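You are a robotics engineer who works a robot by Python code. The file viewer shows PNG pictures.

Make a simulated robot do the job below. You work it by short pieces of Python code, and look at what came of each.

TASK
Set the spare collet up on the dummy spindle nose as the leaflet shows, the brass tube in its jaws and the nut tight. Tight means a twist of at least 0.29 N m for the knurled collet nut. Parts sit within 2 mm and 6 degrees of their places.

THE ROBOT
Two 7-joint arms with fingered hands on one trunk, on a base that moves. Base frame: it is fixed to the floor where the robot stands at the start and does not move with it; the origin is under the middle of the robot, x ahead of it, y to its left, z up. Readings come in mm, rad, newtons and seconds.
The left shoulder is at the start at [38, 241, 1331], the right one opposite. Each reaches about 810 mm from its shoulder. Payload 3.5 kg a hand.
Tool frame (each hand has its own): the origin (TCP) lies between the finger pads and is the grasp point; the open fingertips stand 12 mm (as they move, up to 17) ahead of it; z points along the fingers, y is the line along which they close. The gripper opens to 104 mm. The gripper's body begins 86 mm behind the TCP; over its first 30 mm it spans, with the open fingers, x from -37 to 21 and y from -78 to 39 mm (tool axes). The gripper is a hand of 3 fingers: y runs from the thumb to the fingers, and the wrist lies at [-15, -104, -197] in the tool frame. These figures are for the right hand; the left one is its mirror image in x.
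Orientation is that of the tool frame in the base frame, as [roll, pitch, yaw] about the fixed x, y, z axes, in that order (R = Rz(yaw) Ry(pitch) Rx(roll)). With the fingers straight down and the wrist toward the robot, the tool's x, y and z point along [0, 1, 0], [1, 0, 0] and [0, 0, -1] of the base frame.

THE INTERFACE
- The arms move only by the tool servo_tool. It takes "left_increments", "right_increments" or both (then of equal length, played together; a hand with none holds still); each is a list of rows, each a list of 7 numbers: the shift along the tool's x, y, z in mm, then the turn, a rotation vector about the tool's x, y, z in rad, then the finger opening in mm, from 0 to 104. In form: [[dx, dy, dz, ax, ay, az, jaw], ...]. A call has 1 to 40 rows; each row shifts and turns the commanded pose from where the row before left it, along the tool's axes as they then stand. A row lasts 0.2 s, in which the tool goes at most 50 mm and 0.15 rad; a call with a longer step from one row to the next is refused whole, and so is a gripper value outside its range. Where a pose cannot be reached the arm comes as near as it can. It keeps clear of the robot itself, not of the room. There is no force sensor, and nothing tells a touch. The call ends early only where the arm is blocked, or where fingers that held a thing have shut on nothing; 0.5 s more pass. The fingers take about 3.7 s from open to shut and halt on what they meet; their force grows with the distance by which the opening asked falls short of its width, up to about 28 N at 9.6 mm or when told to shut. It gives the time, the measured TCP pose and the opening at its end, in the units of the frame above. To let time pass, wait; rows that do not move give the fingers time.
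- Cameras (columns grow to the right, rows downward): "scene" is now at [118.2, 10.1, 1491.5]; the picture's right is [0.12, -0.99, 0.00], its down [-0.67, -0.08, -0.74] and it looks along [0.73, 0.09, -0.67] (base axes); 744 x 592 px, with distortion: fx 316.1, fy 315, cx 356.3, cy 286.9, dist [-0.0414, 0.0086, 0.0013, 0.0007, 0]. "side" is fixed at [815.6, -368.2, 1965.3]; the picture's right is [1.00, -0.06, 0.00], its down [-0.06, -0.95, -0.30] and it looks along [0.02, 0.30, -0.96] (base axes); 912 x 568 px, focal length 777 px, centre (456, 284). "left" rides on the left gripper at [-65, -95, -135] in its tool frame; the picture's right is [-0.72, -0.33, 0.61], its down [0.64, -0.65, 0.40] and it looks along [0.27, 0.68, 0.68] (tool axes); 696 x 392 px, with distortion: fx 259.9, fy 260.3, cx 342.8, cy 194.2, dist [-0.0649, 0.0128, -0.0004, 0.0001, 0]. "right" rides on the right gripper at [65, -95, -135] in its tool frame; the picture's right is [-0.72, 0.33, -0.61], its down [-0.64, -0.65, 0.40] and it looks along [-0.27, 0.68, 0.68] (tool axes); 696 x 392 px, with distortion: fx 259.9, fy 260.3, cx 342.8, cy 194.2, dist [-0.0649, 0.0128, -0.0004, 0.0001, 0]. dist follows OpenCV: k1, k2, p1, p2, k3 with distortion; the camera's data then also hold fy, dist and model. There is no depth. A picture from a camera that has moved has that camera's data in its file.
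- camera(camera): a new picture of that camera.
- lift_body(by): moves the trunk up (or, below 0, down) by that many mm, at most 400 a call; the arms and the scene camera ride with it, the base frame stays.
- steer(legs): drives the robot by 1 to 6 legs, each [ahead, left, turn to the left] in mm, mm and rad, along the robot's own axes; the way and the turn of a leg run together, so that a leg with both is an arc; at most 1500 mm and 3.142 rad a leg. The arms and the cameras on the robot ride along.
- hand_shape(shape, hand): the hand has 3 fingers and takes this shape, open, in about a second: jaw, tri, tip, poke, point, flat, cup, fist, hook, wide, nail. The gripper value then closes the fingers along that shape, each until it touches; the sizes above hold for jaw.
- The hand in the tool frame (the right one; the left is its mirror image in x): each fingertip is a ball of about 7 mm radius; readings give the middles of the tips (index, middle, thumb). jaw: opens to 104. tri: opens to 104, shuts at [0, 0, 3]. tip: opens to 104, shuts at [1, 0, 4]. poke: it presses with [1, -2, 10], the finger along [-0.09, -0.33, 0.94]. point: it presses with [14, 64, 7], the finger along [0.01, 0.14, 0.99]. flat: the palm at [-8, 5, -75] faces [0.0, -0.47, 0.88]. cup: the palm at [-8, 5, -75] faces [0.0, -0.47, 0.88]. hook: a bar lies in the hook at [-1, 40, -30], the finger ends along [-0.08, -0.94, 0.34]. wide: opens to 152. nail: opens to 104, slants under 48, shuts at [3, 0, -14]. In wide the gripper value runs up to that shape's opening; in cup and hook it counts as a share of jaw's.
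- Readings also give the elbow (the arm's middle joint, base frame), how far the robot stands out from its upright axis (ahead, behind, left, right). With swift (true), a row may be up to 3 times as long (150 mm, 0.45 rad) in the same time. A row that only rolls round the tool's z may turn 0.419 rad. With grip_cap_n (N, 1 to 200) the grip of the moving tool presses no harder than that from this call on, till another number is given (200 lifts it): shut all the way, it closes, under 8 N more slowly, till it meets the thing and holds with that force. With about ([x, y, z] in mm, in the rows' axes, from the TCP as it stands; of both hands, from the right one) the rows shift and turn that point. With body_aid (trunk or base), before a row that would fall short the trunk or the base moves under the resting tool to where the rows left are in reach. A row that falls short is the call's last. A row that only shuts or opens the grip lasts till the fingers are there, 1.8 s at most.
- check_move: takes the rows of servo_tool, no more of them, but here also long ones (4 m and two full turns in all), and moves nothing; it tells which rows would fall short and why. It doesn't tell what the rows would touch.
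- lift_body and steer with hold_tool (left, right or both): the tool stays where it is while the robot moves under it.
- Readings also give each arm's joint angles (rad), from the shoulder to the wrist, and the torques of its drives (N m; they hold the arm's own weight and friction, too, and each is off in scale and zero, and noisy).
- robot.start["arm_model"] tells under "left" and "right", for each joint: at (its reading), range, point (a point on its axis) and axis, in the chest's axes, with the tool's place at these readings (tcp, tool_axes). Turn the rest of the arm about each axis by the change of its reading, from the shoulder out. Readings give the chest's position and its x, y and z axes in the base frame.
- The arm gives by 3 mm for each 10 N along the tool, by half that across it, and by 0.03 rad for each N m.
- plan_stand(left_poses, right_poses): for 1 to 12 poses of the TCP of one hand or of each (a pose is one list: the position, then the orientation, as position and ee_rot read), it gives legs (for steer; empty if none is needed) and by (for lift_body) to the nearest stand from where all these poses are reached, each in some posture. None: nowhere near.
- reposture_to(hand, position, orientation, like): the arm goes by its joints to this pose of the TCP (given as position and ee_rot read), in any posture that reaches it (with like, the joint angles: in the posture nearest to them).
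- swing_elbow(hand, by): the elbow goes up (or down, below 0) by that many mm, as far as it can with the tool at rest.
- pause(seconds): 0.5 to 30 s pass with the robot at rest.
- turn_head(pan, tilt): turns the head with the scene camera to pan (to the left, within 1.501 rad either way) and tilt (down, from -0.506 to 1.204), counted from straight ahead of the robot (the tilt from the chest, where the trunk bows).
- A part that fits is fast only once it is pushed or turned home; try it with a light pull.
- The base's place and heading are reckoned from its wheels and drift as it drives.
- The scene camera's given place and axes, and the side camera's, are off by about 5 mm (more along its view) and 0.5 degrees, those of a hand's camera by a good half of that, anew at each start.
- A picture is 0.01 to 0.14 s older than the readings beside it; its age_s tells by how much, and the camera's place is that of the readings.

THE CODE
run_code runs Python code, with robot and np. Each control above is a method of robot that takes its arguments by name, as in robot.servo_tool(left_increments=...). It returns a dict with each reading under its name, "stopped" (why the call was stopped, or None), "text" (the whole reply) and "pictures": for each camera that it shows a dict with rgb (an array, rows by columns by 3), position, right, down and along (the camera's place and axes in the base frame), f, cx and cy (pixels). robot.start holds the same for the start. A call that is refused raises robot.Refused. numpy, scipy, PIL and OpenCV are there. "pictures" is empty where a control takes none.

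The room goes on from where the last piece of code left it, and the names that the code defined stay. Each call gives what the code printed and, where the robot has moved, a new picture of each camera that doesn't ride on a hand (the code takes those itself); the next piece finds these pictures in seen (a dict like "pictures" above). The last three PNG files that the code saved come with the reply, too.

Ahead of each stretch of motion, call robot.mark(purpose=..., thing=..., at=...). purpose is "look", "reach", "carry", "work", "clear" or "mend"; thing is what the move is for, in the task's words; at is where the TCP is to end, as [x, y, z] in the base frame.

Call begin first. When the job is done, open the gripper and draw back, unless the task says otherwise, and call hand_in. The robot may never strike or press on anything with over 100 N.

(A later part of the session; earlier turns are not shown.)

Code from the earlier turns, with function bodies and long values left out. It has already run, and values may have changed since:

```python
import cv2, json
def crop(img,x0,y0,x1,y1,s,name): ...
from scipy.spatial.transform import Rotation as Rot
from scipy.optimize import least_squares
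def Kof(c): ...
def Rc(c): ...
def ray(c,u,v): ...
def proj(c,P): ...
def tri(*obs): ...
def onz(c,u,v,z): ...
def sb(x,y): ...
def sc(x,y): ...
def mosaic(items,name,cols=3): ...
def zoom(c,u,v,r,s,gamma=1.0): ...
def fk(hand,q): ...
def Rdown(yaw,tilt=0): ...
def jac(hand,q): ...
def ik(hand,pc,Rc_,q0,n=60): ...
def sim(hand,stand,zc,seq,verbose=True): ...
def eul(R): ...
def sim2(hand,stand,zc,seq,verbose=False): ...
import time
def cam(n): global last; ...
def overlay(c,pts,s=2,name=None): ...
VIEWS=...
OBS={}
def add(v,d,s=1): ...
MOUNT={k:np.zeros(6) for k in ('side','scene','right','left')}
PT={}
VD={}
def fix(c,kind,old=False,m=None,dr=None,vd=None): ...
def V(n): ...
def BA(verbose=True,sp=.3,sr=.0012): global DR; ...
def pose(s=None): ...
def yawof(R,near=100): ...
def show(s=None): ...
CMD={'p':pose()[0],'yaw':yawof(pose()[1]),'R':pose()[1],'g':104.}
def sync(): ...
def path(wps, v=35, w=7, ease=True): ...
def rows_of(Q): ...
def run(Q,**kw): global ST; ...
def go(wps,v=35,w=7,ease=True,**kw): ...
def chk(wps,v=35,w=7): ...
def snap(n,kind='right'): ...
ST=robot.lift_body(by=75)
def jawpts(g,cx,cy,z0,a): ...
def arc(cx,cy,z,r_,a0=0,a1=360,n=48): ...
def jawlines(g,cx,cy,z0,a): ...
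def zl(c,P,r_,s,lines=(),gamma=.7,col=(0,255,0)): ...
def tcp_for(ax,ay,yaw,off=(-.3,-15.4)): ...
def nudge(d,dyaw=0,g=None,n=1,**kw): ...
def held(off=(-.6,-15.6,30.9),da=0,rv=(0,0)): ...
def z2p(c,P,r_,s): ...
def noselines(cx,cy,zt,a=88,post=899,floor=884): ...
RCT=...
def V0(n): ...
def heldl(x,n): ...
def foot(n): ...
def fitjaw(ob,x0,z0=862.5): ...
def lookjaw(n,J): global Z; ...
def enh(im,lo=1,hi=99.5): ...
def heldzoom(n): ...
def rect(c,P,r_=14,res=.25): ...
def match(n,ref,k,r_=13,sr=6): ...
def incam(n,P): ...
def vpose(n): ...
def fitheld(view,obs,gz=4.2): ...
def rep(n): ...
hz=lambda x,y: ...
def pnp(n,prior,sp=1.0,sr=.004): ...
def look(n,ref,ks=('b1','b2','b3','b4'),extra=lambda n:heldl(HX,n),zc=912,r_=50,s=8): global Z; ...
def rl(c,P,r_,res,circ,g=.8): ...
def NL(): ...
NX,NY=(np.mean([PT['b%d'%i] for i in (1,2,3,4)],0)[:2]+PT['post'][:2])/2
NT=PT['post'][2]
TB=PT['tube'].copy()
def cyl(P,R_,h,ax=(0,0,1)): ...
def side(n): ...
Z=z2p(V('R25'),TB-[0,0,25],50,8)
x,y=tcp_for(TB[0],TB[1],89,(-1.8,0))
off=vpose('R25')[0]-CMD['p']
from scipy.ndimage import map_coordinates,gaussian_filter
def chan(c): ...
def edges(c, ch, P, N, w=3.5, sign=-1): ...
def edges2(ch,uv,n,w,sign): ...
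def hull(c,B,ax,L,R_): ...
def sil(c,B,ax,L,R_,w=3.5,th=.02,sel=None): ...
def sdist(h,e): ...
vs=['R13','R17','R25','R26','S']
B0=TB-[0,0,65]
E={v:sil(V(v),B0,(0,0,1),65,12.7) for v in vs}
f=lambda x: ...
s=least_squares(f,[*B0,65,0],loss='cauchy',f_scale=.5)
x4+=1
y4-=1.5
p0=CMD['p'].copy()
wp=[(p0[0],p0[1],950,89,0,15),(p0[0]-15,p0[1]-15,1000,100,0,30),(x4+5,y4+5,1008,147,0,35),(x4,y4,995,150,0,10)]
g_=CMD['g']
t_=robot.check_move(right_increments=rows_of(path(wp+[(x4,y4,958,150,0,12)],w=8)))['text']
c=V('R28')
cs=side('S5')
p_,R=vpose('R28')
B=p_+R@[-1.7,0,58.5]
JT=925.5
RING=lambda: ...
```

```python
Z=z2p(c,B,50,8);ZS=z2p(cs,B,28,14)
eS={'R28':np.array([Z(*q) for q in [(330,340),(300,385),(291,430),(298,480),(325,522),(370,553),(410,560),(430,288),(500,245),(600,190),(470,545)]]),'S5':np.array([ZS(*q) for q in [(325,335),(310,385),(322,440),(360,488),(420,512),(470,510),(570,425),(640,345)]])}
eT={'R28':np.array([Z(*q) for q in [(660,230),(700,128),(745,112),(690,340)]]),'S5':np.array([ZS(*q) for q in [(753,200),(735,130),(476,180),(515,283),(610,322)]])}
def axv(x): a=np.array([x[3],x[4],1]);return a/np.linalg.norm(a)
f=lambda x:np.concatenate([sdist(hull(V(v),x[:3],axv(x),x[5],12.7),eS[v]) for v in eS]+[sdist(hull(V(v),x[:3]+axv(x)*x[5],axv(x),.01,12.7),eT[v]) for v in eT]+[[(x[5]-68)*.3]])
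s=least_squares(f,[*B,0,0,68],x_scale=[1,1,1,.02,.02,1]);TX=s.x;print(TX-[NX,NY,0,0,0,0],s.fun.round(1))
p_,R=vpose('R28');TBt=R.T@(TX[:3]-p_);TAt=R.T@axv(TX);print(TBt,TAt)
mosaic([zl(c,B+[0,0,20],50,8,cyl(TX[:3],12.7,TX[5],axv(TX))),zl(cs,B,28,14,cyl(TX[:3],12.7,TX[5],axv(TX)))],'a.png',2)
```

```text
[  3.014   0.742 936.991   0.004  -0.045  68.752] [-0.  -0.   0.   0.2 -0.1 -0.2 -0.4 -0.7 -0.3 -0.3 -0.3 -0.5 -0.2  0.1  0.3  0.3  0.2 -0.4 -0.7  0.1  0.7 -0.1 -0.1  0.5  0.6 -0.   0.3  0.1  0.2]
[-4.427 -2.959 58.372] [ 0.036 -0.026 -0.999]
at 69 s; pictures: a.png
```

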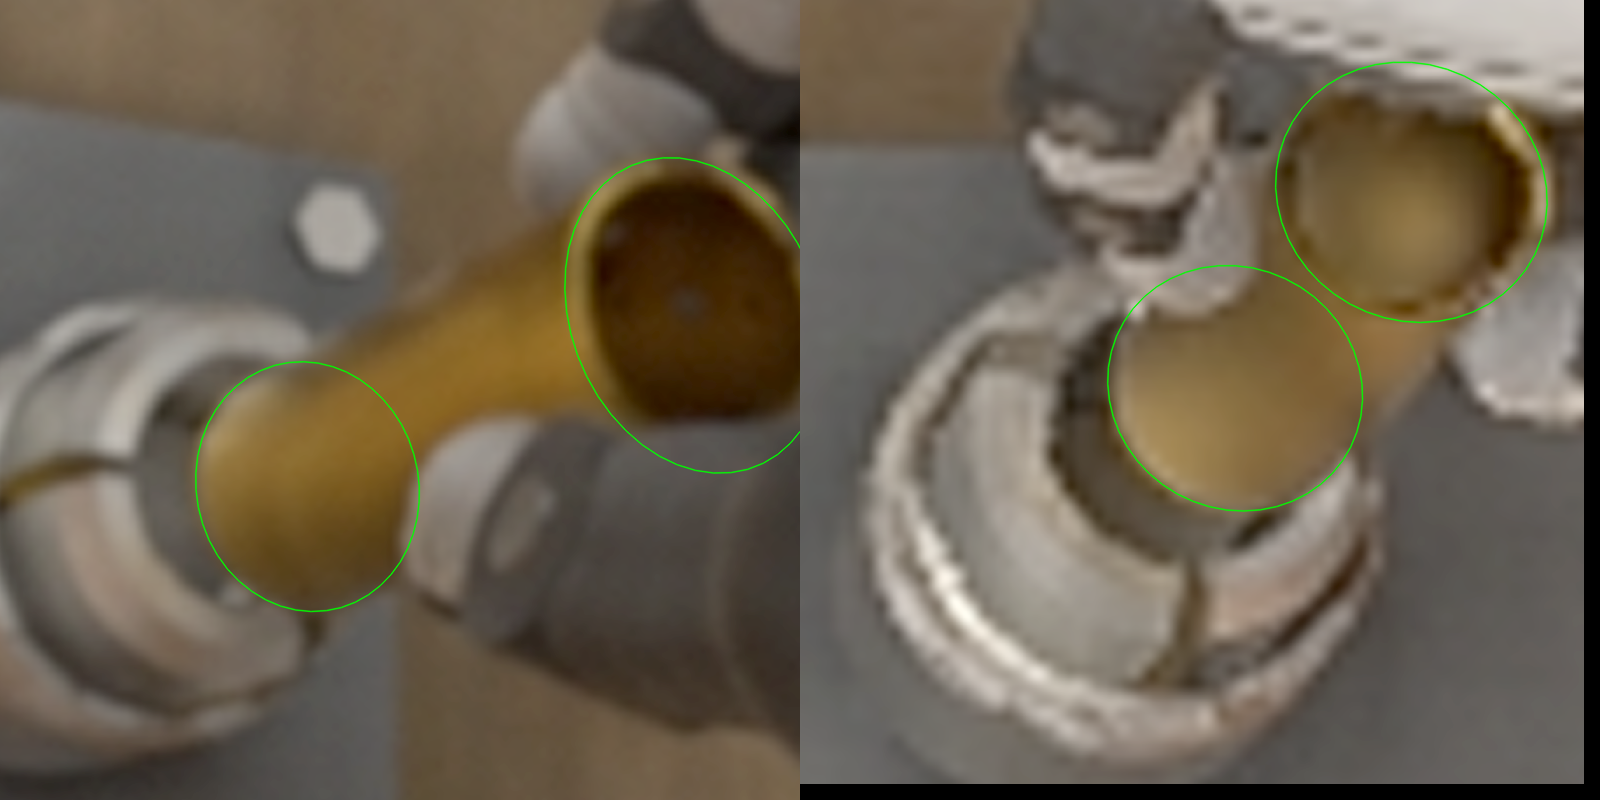

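```python
def lookt(n):
    time.sleep(.3);snap(n);VD[n]=VD['R28'].copy()
    for k in ('b1','b2','b3','b4'): match(n,'R28',k,8)
    pnp(n,VD['R28']);c=V(n);cs=side('S'+n);p_,R=vpose(n);B=p_+R@TBt;A=R@TAt;print('foot',B-[NX,NY,0],'top',B+A*68-[NX,NY,0],CMD['p'])
    Q=[NX,NY,935];mosaic([zl(c,Q,48,8,cyl(B,12.7,68.7,A)+RING()[:1]),zl(c,Q,48,8),zl(cs,Q,27,14,cyl(B,12.7,68.7,A)+RING()[:1]),zl(cs,Q,27,14)],'a.png',2)
nudge([-2.9,-.7,-9],n=3);lookt('R29')
```

```text
t 69.9 stop None p [1067.2  -35.6  987.8] yaw 150.08 z [ 0.001  0.001 -1.   ] gap 16.2 tips [[6.3, 14.3, 5.2], [-10.7, 13.5, 3.6], [0.2, -19.0, 2.9]] 
 q [-0.386, 1.098, 0.106, 1.667, 1.651, -0.876, -1.019] tq [3.7, 9.95, 4.28, 2.38, 0.37, 0.13, 0.18] elb [1220.2, -334.1, 1271.1] chest [723.6, -460.8, 1406.8] {"right joints allow a turn about the tool's z of": [5.061, -2.618]}
R29 b1 0.98 [1.   0.75]
R29 b2 0.98 [0.75 0.25]
R29 b3 0.99 [0.75 0.25]
R29 b4 0.99 [0.75 0.75]
pnp ['b1', 'b2', 'b3', 'b4'] [-0.1 -0.1  0.   0.1  0.2 -0.1 -0.1 -0. ] [-0.306  0.329  1.126  0.    -0.002 -0.001]
foot [  0.564   0.24  928.861] top [  0.947  -2.759 996.794] [1065.75   -36.328  986.   ]
at 70 s; pictures: scene, side, a.png
```

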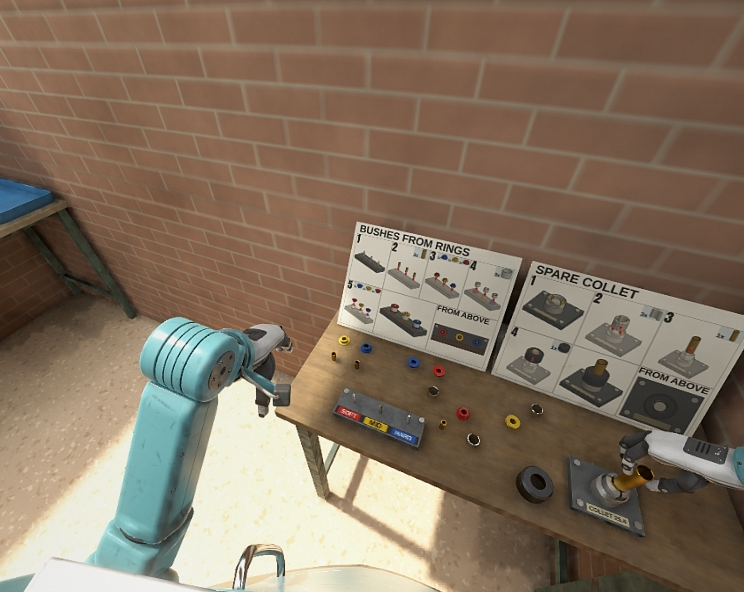

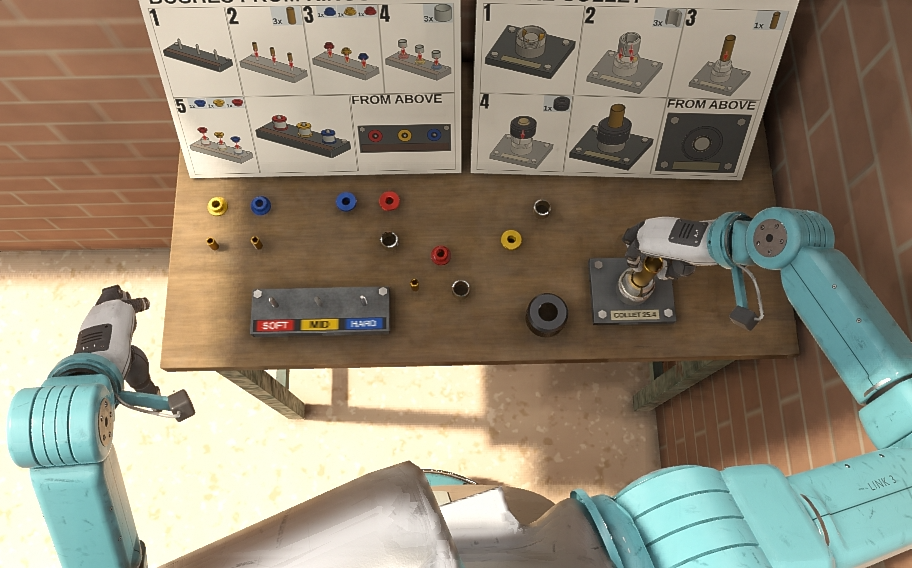

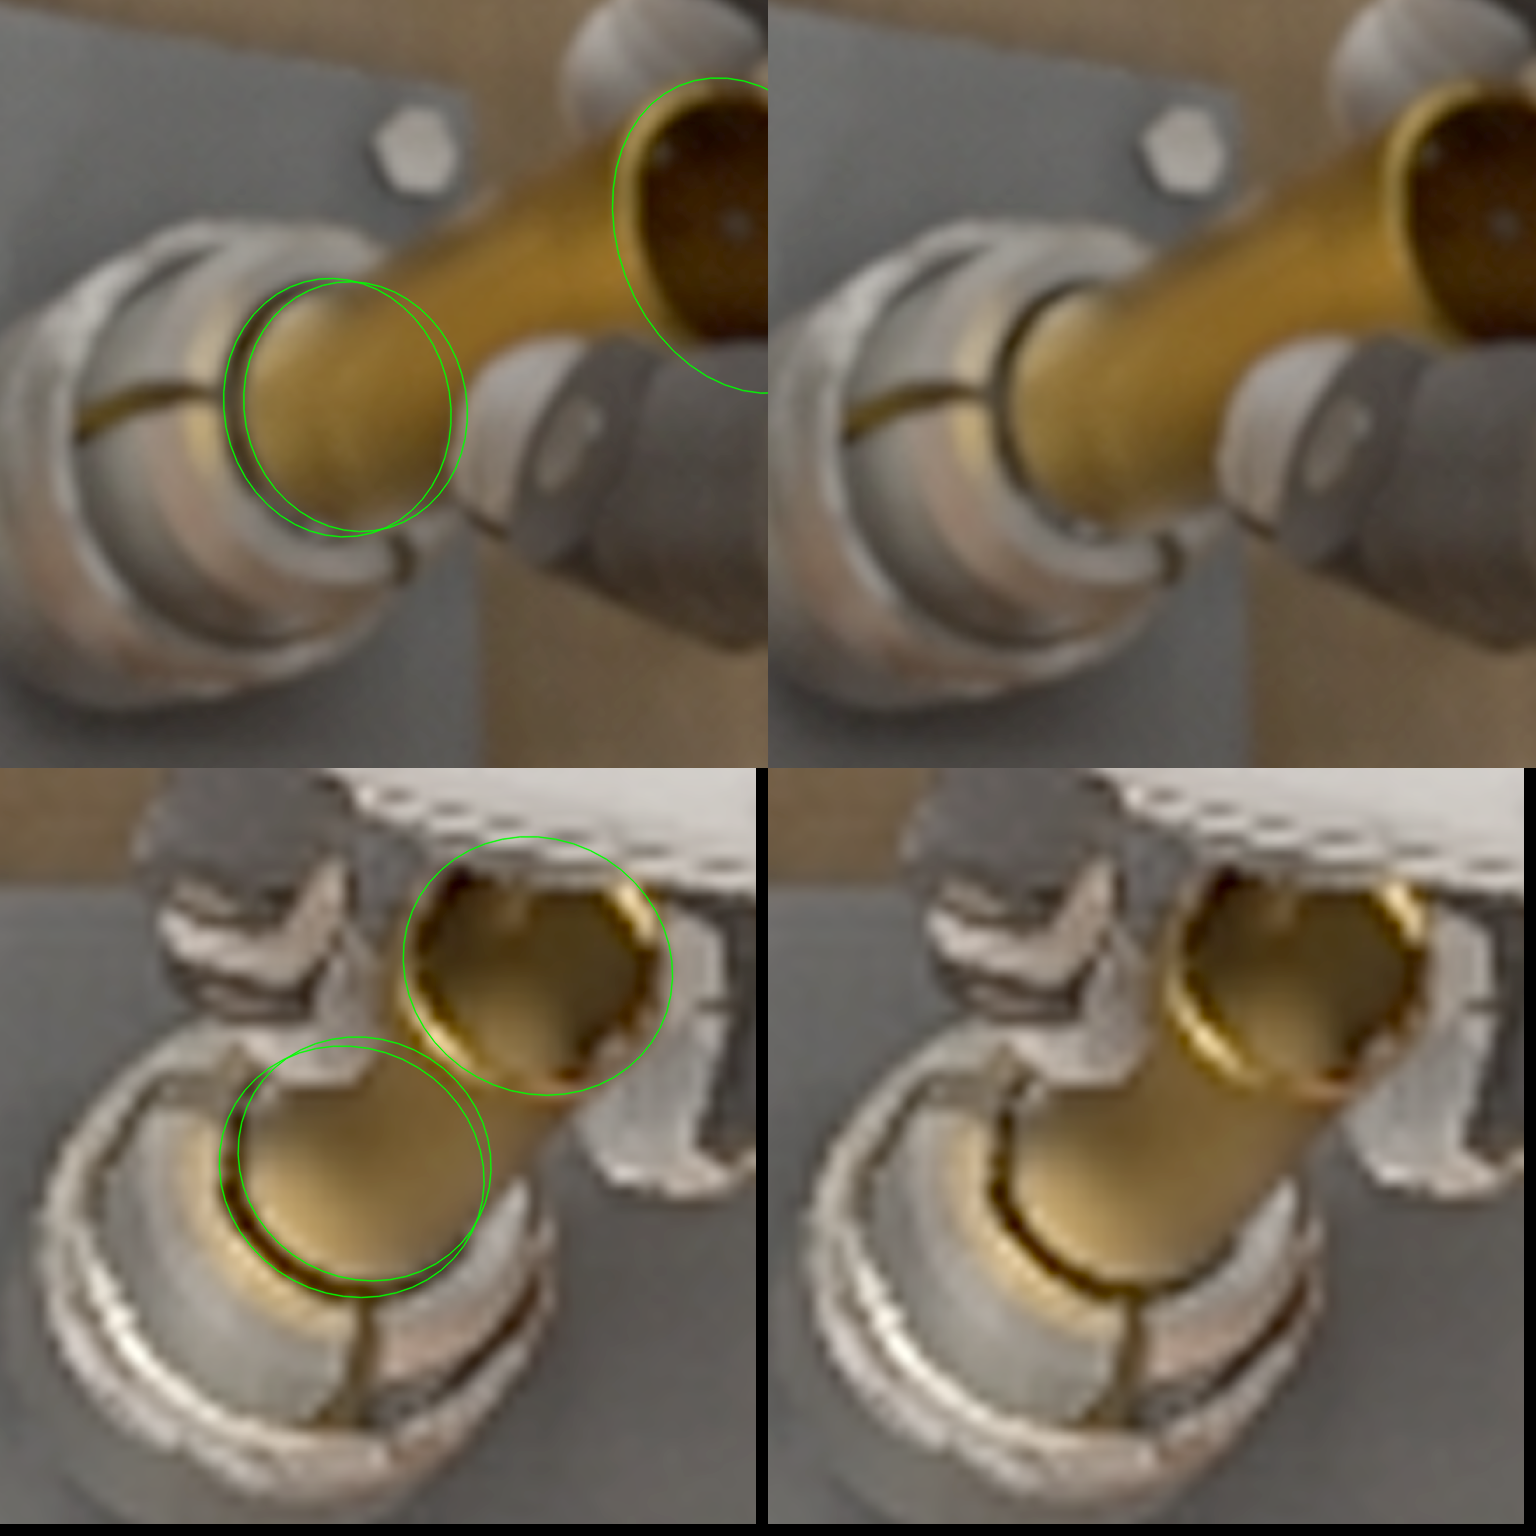

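```python
nudge([-.5,-.1,-7],n=3)
tq=ST['right_joint torques']
if tq[1]>9.0 and tq[2]>3.6: nudge([-.2,1.8,-17],n=5)
lookt('R30')
```

```text
t 70.8 stop None p [1065.7  -35.2  980.5] yaw 150.08 z [ 0.001  0.001 -1.   ] gap 16.2 tips [[6.3, 14.3, 5.2], [-10.7, 13.5, 3.6], [0.2, -19.0, 2.9]] 
 q [-0.361, 1.082, 0.079, 1.644, 1.644, -0.874, -1.035] tq [3.74, 10.2, 4.21, 2.34, 0.4, 0.18, 0.08] elb [1214.7, -335.1, 1264.4] chest [723.6, -460.9, 1406.8] {"right joints allow a turn about the tool's z of": [5.061, -2.443]}
t 72.1 stop None p [1065.1  -34.   964.4] yaw 150.08 z [ 0.001  0.001 -1.   ] gap 16.2 tips [[6.3, 14.3, 5.2], [-10.7, 13.5, 3.6], [0.2, -19.0, 2.9]] 
 q [-0.309, 1.049, 0.03, 1.599, 1.628, -0.873, -1.066] tq [3.51, 9.52, 3.92, 2.56, 0.36, 0.33, 0.06] elb [1209.1, -332.9, 1255.1] chest [723.6, -460.9, 1406.8] {"right joints allow a turn about the tool's z of": [5.061, -2.443]}
R30 b1 0.99 [1. 0.]
R30 b2 0.99 [0.25 0.  ]
R30 b3 0.99 [0.25 0.75]
R30 b4 0.99 [1.25 1.  ]
pnp ['b1', 'b2', 'b3', 'b4'] [ 0.1  0.1  0.1  0.  -0.   0.1 -0.2 -0.2] [-0.077 -0.158 -0.659 -0.    -0.     0.001]
foot [ -1.309   2.644 905.419] top [ -0.975  -0.384 973.351] [1065.05   -34.628  962.   ]
at 72 s; pictures: scene, side, a.png
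```

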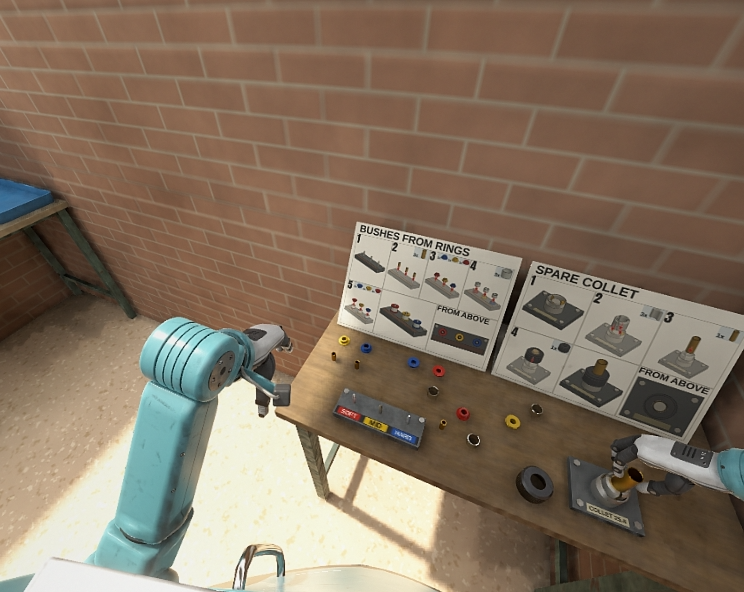

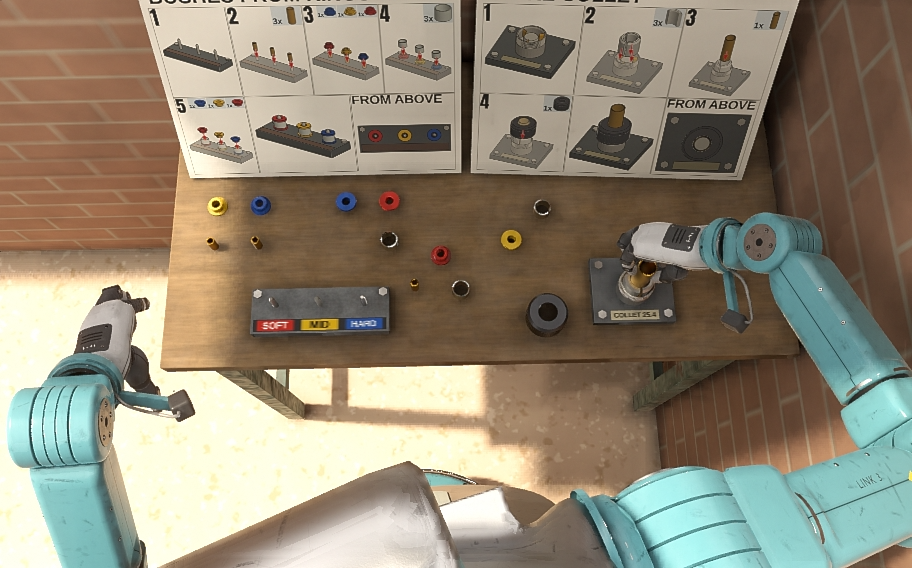

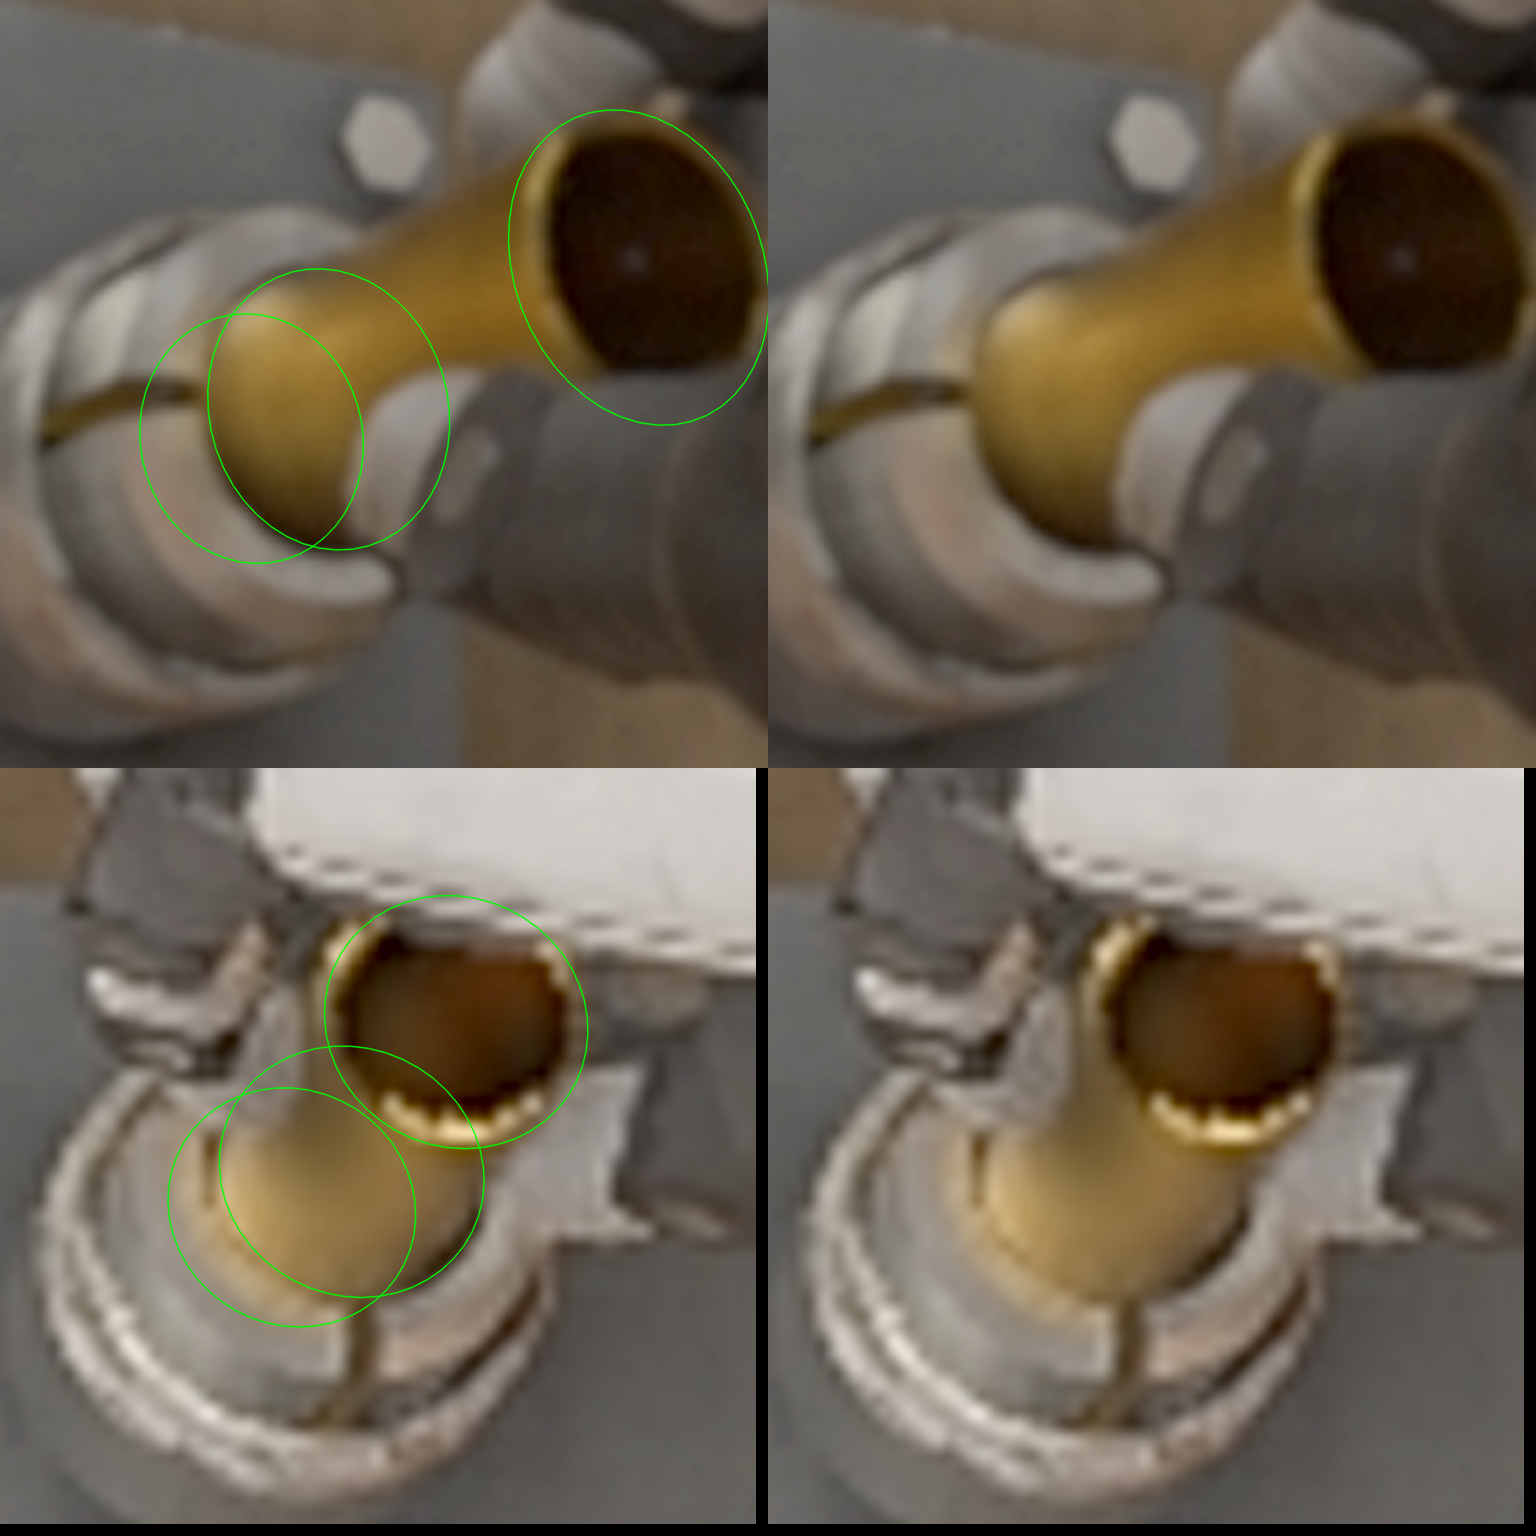

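```python
nudge([1.5,.5,-5.5],n=3);lookt('R31')
add('R28',dict(nut=(493,305),ring=(562,202),yellow=(648,325),red=(622,213)),2);add('R7',dict(nut=(164,440)),2)
for k in ('nut',): PT.pop(k)
pnp('R28',np.zeros(6),1.0,.004)
NU,e=tri(*[(V(v),*OBS[(v,'nut')]) for v in ('S','R7','R28')]);print(NU,e)
def nutl(P,ax=(0,0,1),R_=29,H=35):
    M=Rot.align_vectors([ax],[[0,0,1]])[0].as_matrix();return [arc(0,0,z,q)@M.T+P for q,z in ((14,0),(26.5,0),(R_,-2.7),(R_,-H))]
mosaic([zl(V('R7'),NU,75,5,nutl(NU),.5),zl(V('R28'),NU,42,9,nutl(NU),.5),zl(V('S'),NU,27,14,nutl(NU),.5),zoom(VIEWS['R25'][0],255,70,62,6,.6)],'b.png',2)
```

```text
t 72.9 stop None p [1065.4  -33.4  960.2] yaw 150.08 z [ 0.004  0.001 -1.   ] gap 16.2 tips [[6.3, 14.3, 5.2], [-10.7, 13.5, 3.6], [0.2, -19.0, 2.9]] 
 q [-0.298, 1.038, 0.017, 1.583, 1.625, -0.871, -1.079] tq [3.08, 9.1, 3.25, 1.83, 0.17, 0.1, 0.06] elb [1206.4, -332.7, 1253.1] chest [723.4, -461.1, 1406.8] {"right joints allow a turn about the tool's z of": [5.061, -2.443]}
R31 b1 0.99 [1.25 0.  ]
R31 b2 0.95 [ 0.75 -0.25]
R31 b3 0.98 [0.75 0.5 ]
R31 b4 0.99 [1.5  0.75]
pnp ['b1', 'b2', 'b3', 'b4'] [ 0.1  0.1  0.2  0.  -0.  -0.  -0.2 -0.2] [-0.124 -0.307  0.009 -0.    -0.     0.   ]
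foot [ -1.057   2.473 900.613] top [ -0.84   -0.619 968.542] [1066.55   -34.128  956.5  ]
pnp ['b1', 'b2', 'b3', 'b4', 'ring', 'yellow', 'red'] [-0.4  0.1 -0.2 -0.2  0.2 -0.  -0.1  0.3 -0.4  0.1  0.4 -0.1  0.8 -0.2] [-0.611  1.312  0.091  0.001  0.003  0.003]
[938.895 -68.687 894.164] [0.6, 0.3, 0.8]
at 73 s; pictures: scene, side, a.png, b.png
```

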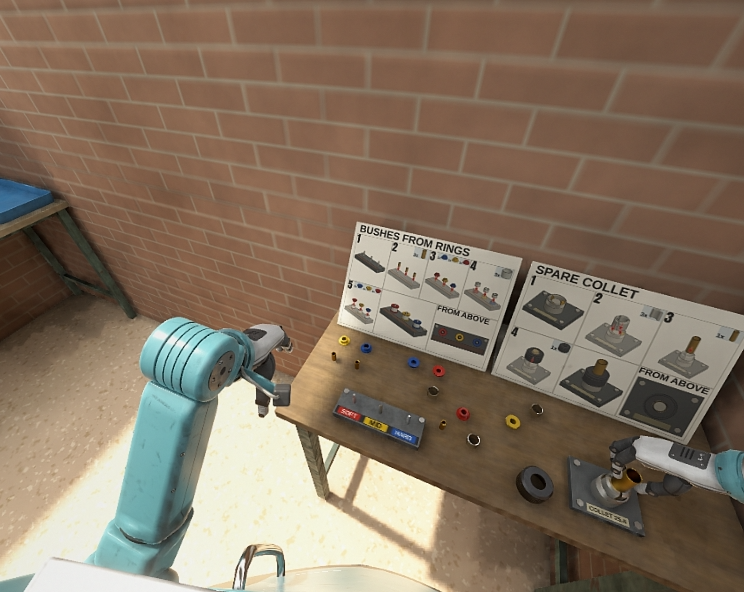

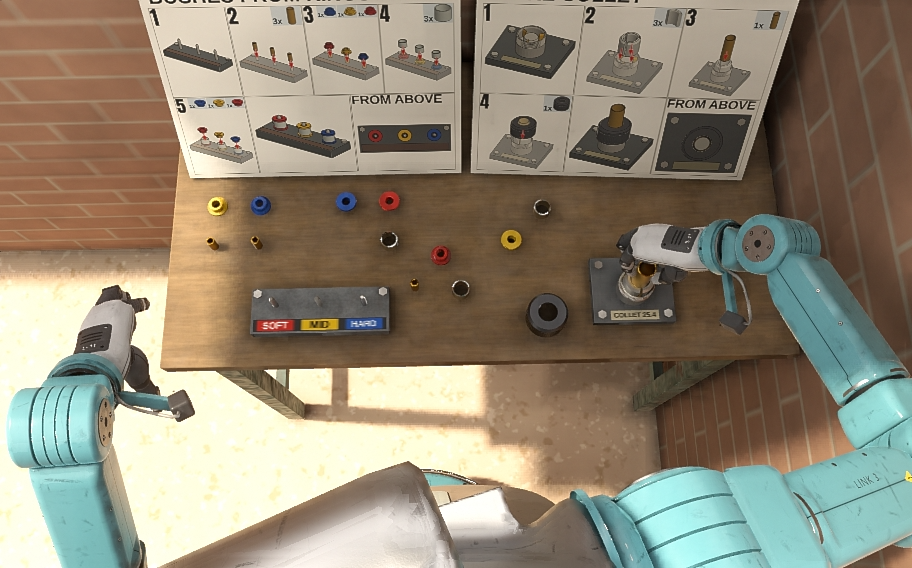

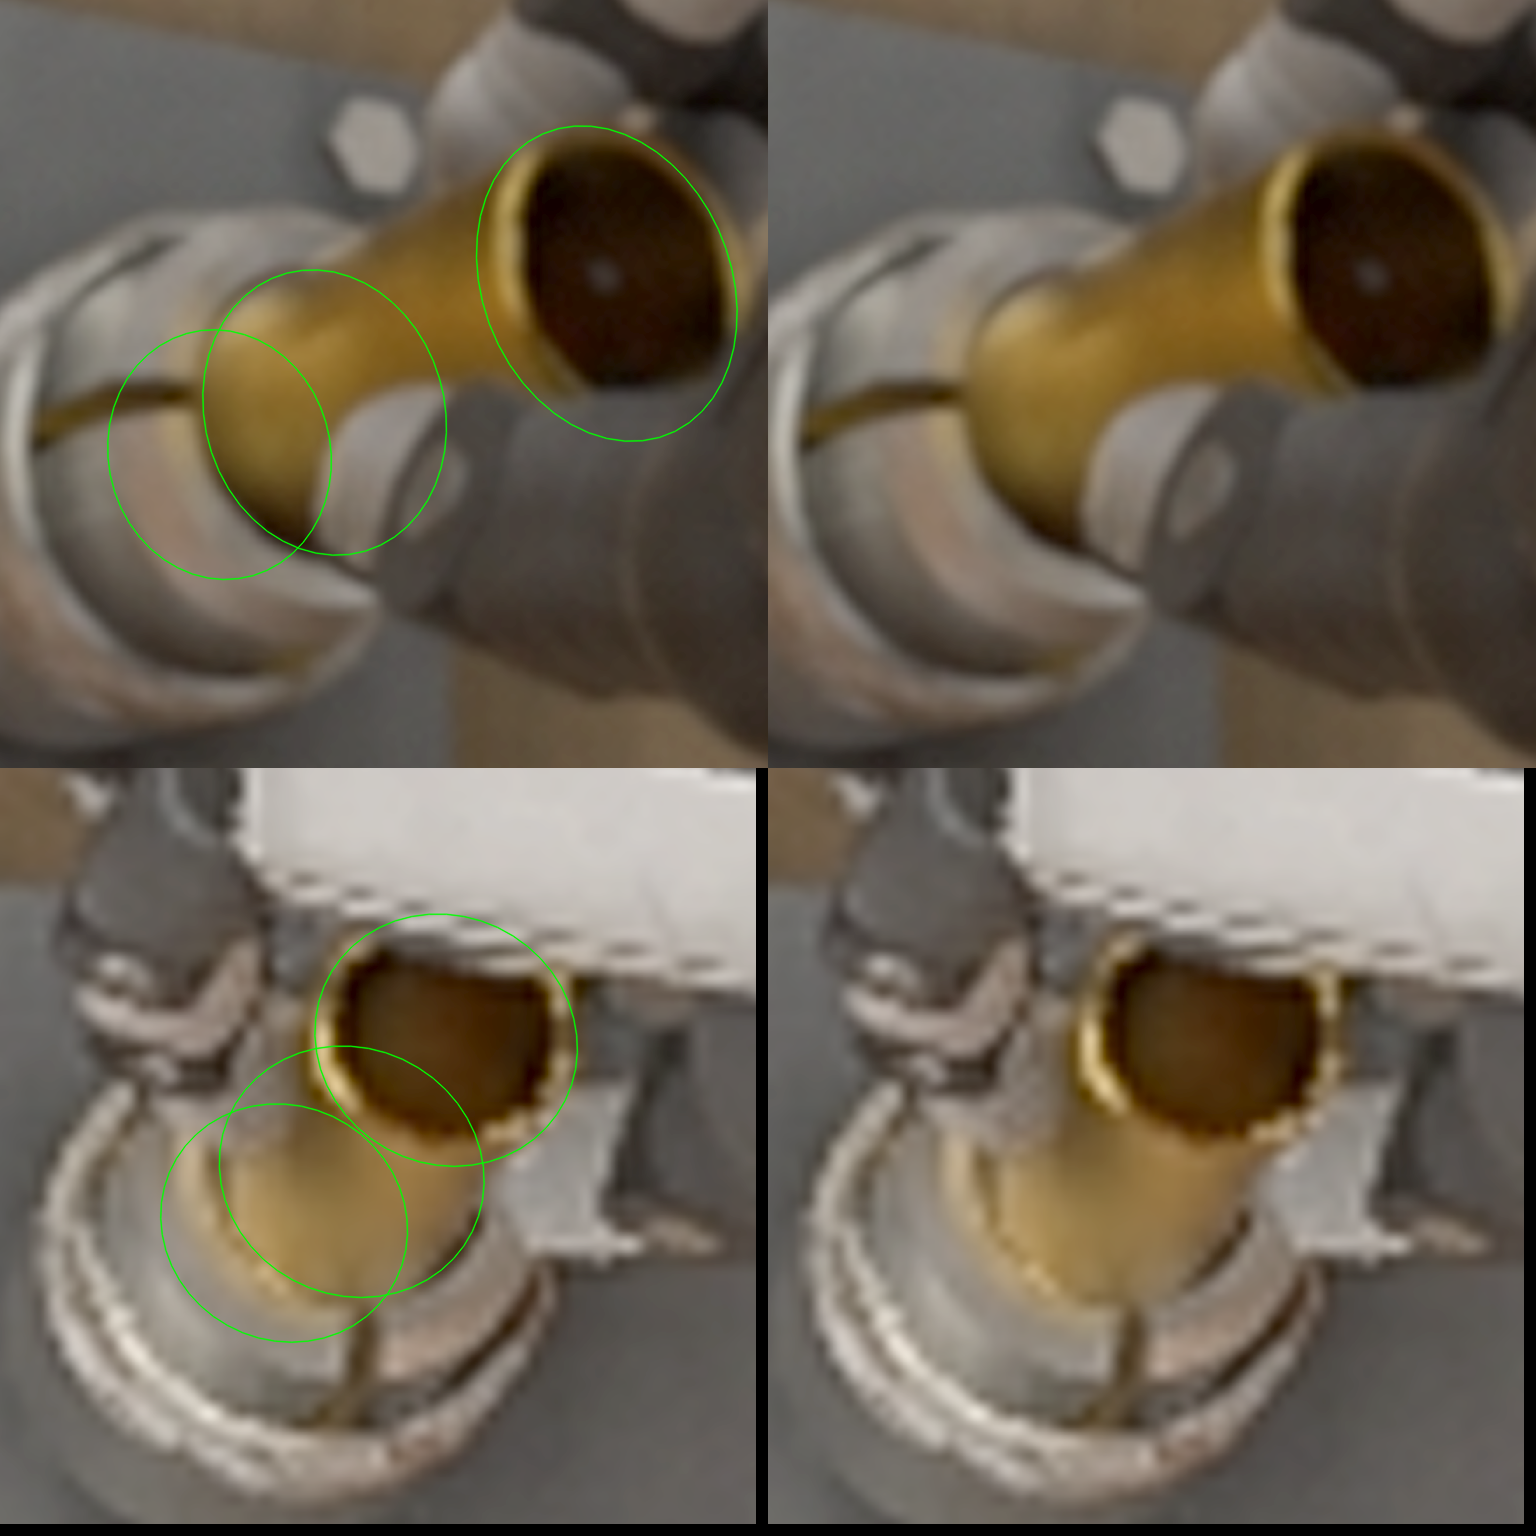

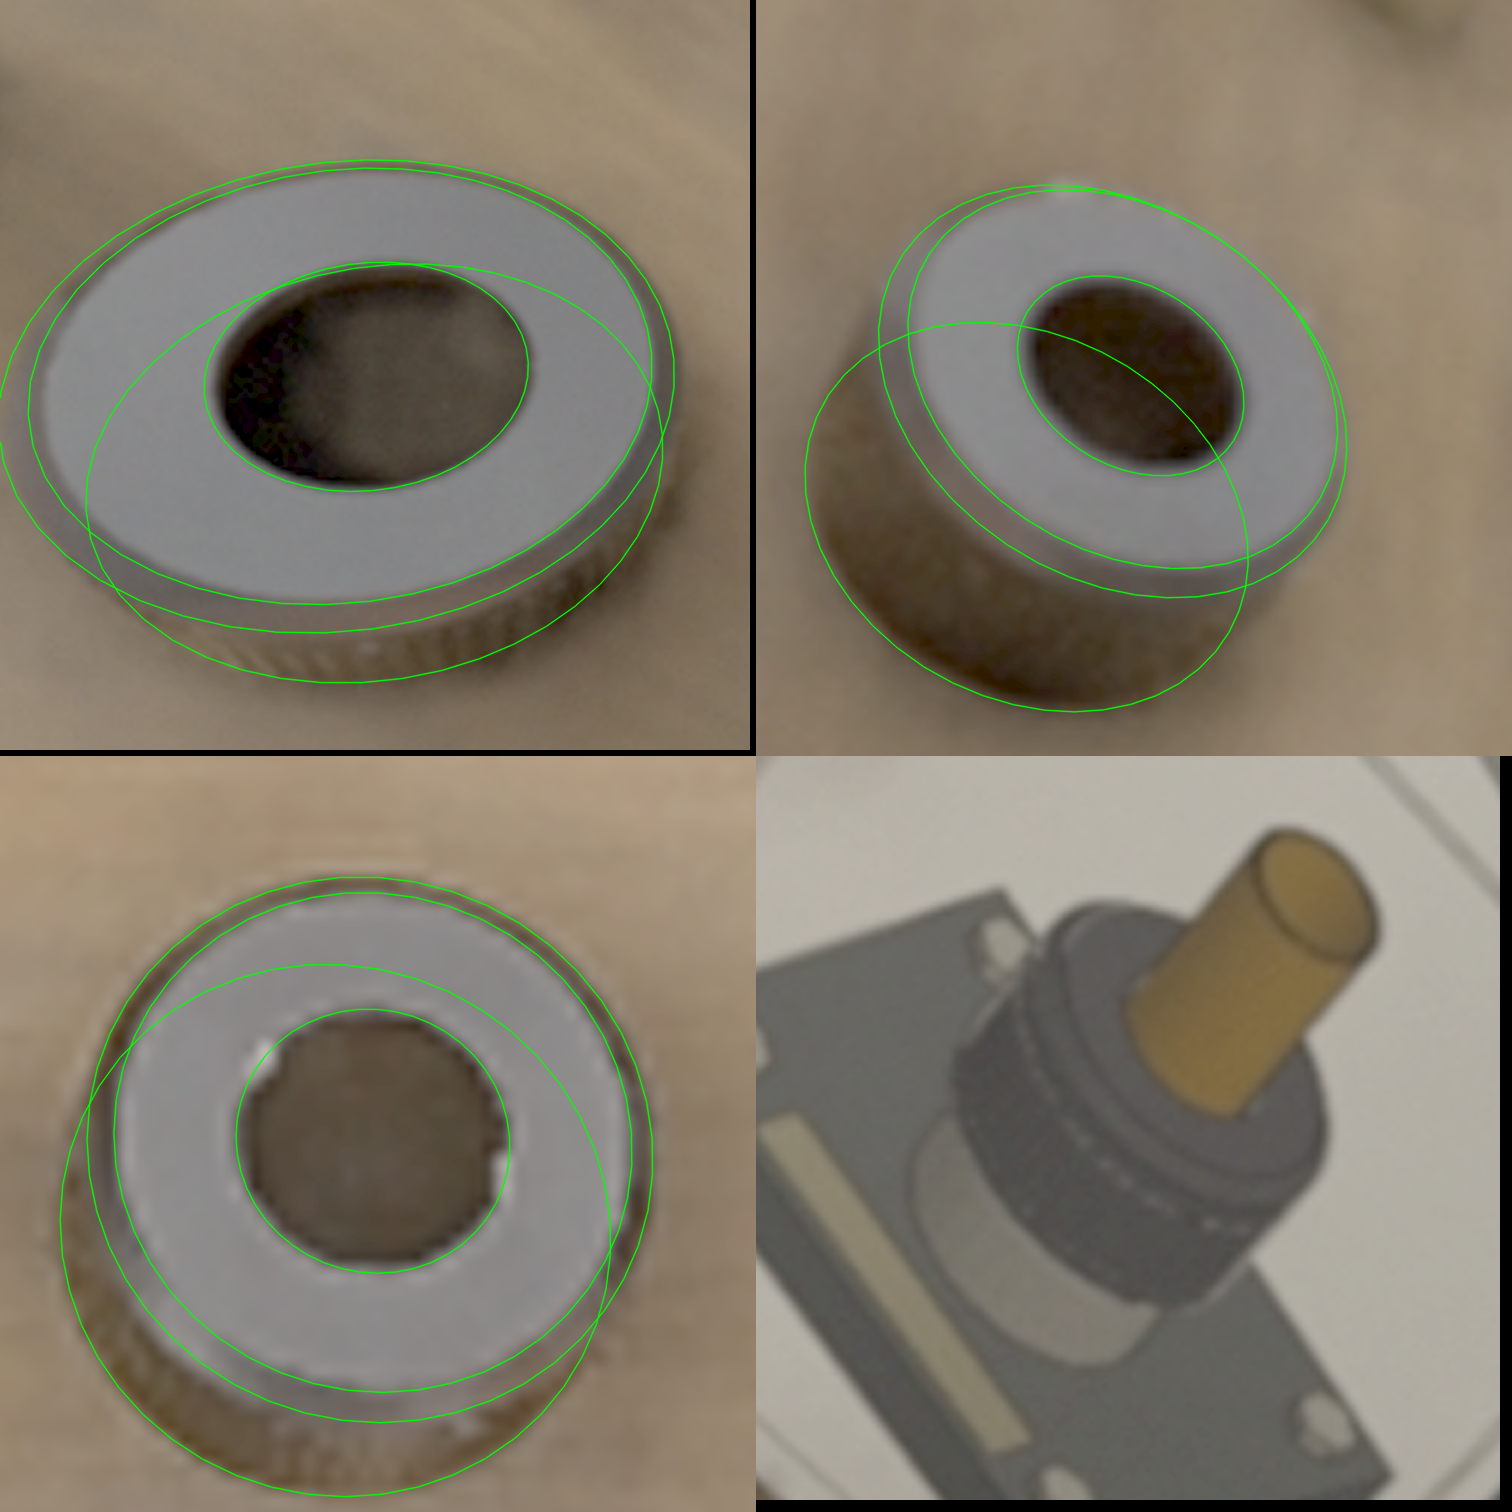

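```python
PT['nut']=NU.copy();MO=RCT@MOUNT['right'][:3];print(MO)
robot.mark(purpose='clear',thing='brass tube',at=[1066,-34,995])
p0=CMD['p'].copy();run(np.array([[*(p0+[0,0,1]),150,0],[*(p0+[0,0,1]),150,38]]))
x,y=tcp_for(NU[0],NU[1],150,(-1.2,0));y-=1;p0=CMD['p']
wp=[(p0[0],p0[1],992,150,50,16),(p0[0]-55,p0[1]-15,994,150,62,35),(x+6,y+2,950,150,76,35),(x,y,917,150,80,20)]
t_=robot.check_move(right_increments=rows_of(path(wp+[(x,y,885,150,80,12)],w=8)))['text'];print(t_);assert 'every row' in t_
robot.mark(purpose='reach',thing='knurled collet nut',at=[x,y,917])
go(wp)
time.sleep(.3);c=snap('R32');_=overlay(c,list(PT.values()),2,'c.png')
def nutl(P,ax=(0,0,1),R_=29.3,H=33):
    M=Rot.align_vectors([ax],[[0,0,1]])[0].as_matrix();return [arc(0,0,z,q)@M.T+P for q,z in ((13.3,0),(26.1,0),(R_,-H))]
mosaic([zl(c,NU-[0,0,10],66,6,nutl(NU),.55),zl(c,NU-[0,0,10],66,6,(),.55)],'a.png',2)
cs=side('S6');Q=np.array([NX,NY,935]);mosaic([zl(cs,Q,28,14,cyl(np.array([NX,NY,NT]),12.7,68)[1:]+RING()),zl(cs,Q,28,14)],'b.png',2)
```

```text
[1.215 2.656 0.679]
t 74.4 stop None p [1065.4  -33.4  960.1] yaw 150.08 z [ 0.001  0.001 -1.   ] gap 36.8 tips [[6.7, 26.5, 4.0], [-10.4, 25.7, 3.8], [0.8, -27.2, 2.7]] 
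 q [-0.298, 1.038, 0.017, 1.583, 1.625, -0.871, -1.079] tq [3.44, 10.06, 4.14, 2.5, 0.38, 0.15, 0.14] elb [1206.4, -332.7, 1253.1] chest [723.5, -460.9, 1406.8] {"right joints allow a turn about the tool's z of": [5.061, -2.443]}
every row is in reach
right fingertips at the last pose, as now bent (base frame): [[913.0, -62.0, 883.0], [921.0, -47.0, 883.0], [962.0, -83.0, 884.0]]
t 77.0 stop None p [937.  -68.9 919.3] yaw 150.08 z [ 0.001  0.001 -1.   ] gap 81.3 tips [[6.3, 46.8, 3.8], [-11.1, 47.4, 3.7], [-0.8, -48.4, 2.8]] 
 q [-0.187, 0.885, -0.281, 1.803, 1.133, -0.74, -0.616] tq [3.87, 7.04, 3.38, 3.5, 0.3, 0.44, 0.09] elb [1174.6, -333.3, 1210.9] chest [723.5, -460.9, 1406.4] {"right joints allow a turn about the tool's z of": [1.396, -3.142]}
at 77 s; pictures: scene, side, c.png, a.png, b.png
```

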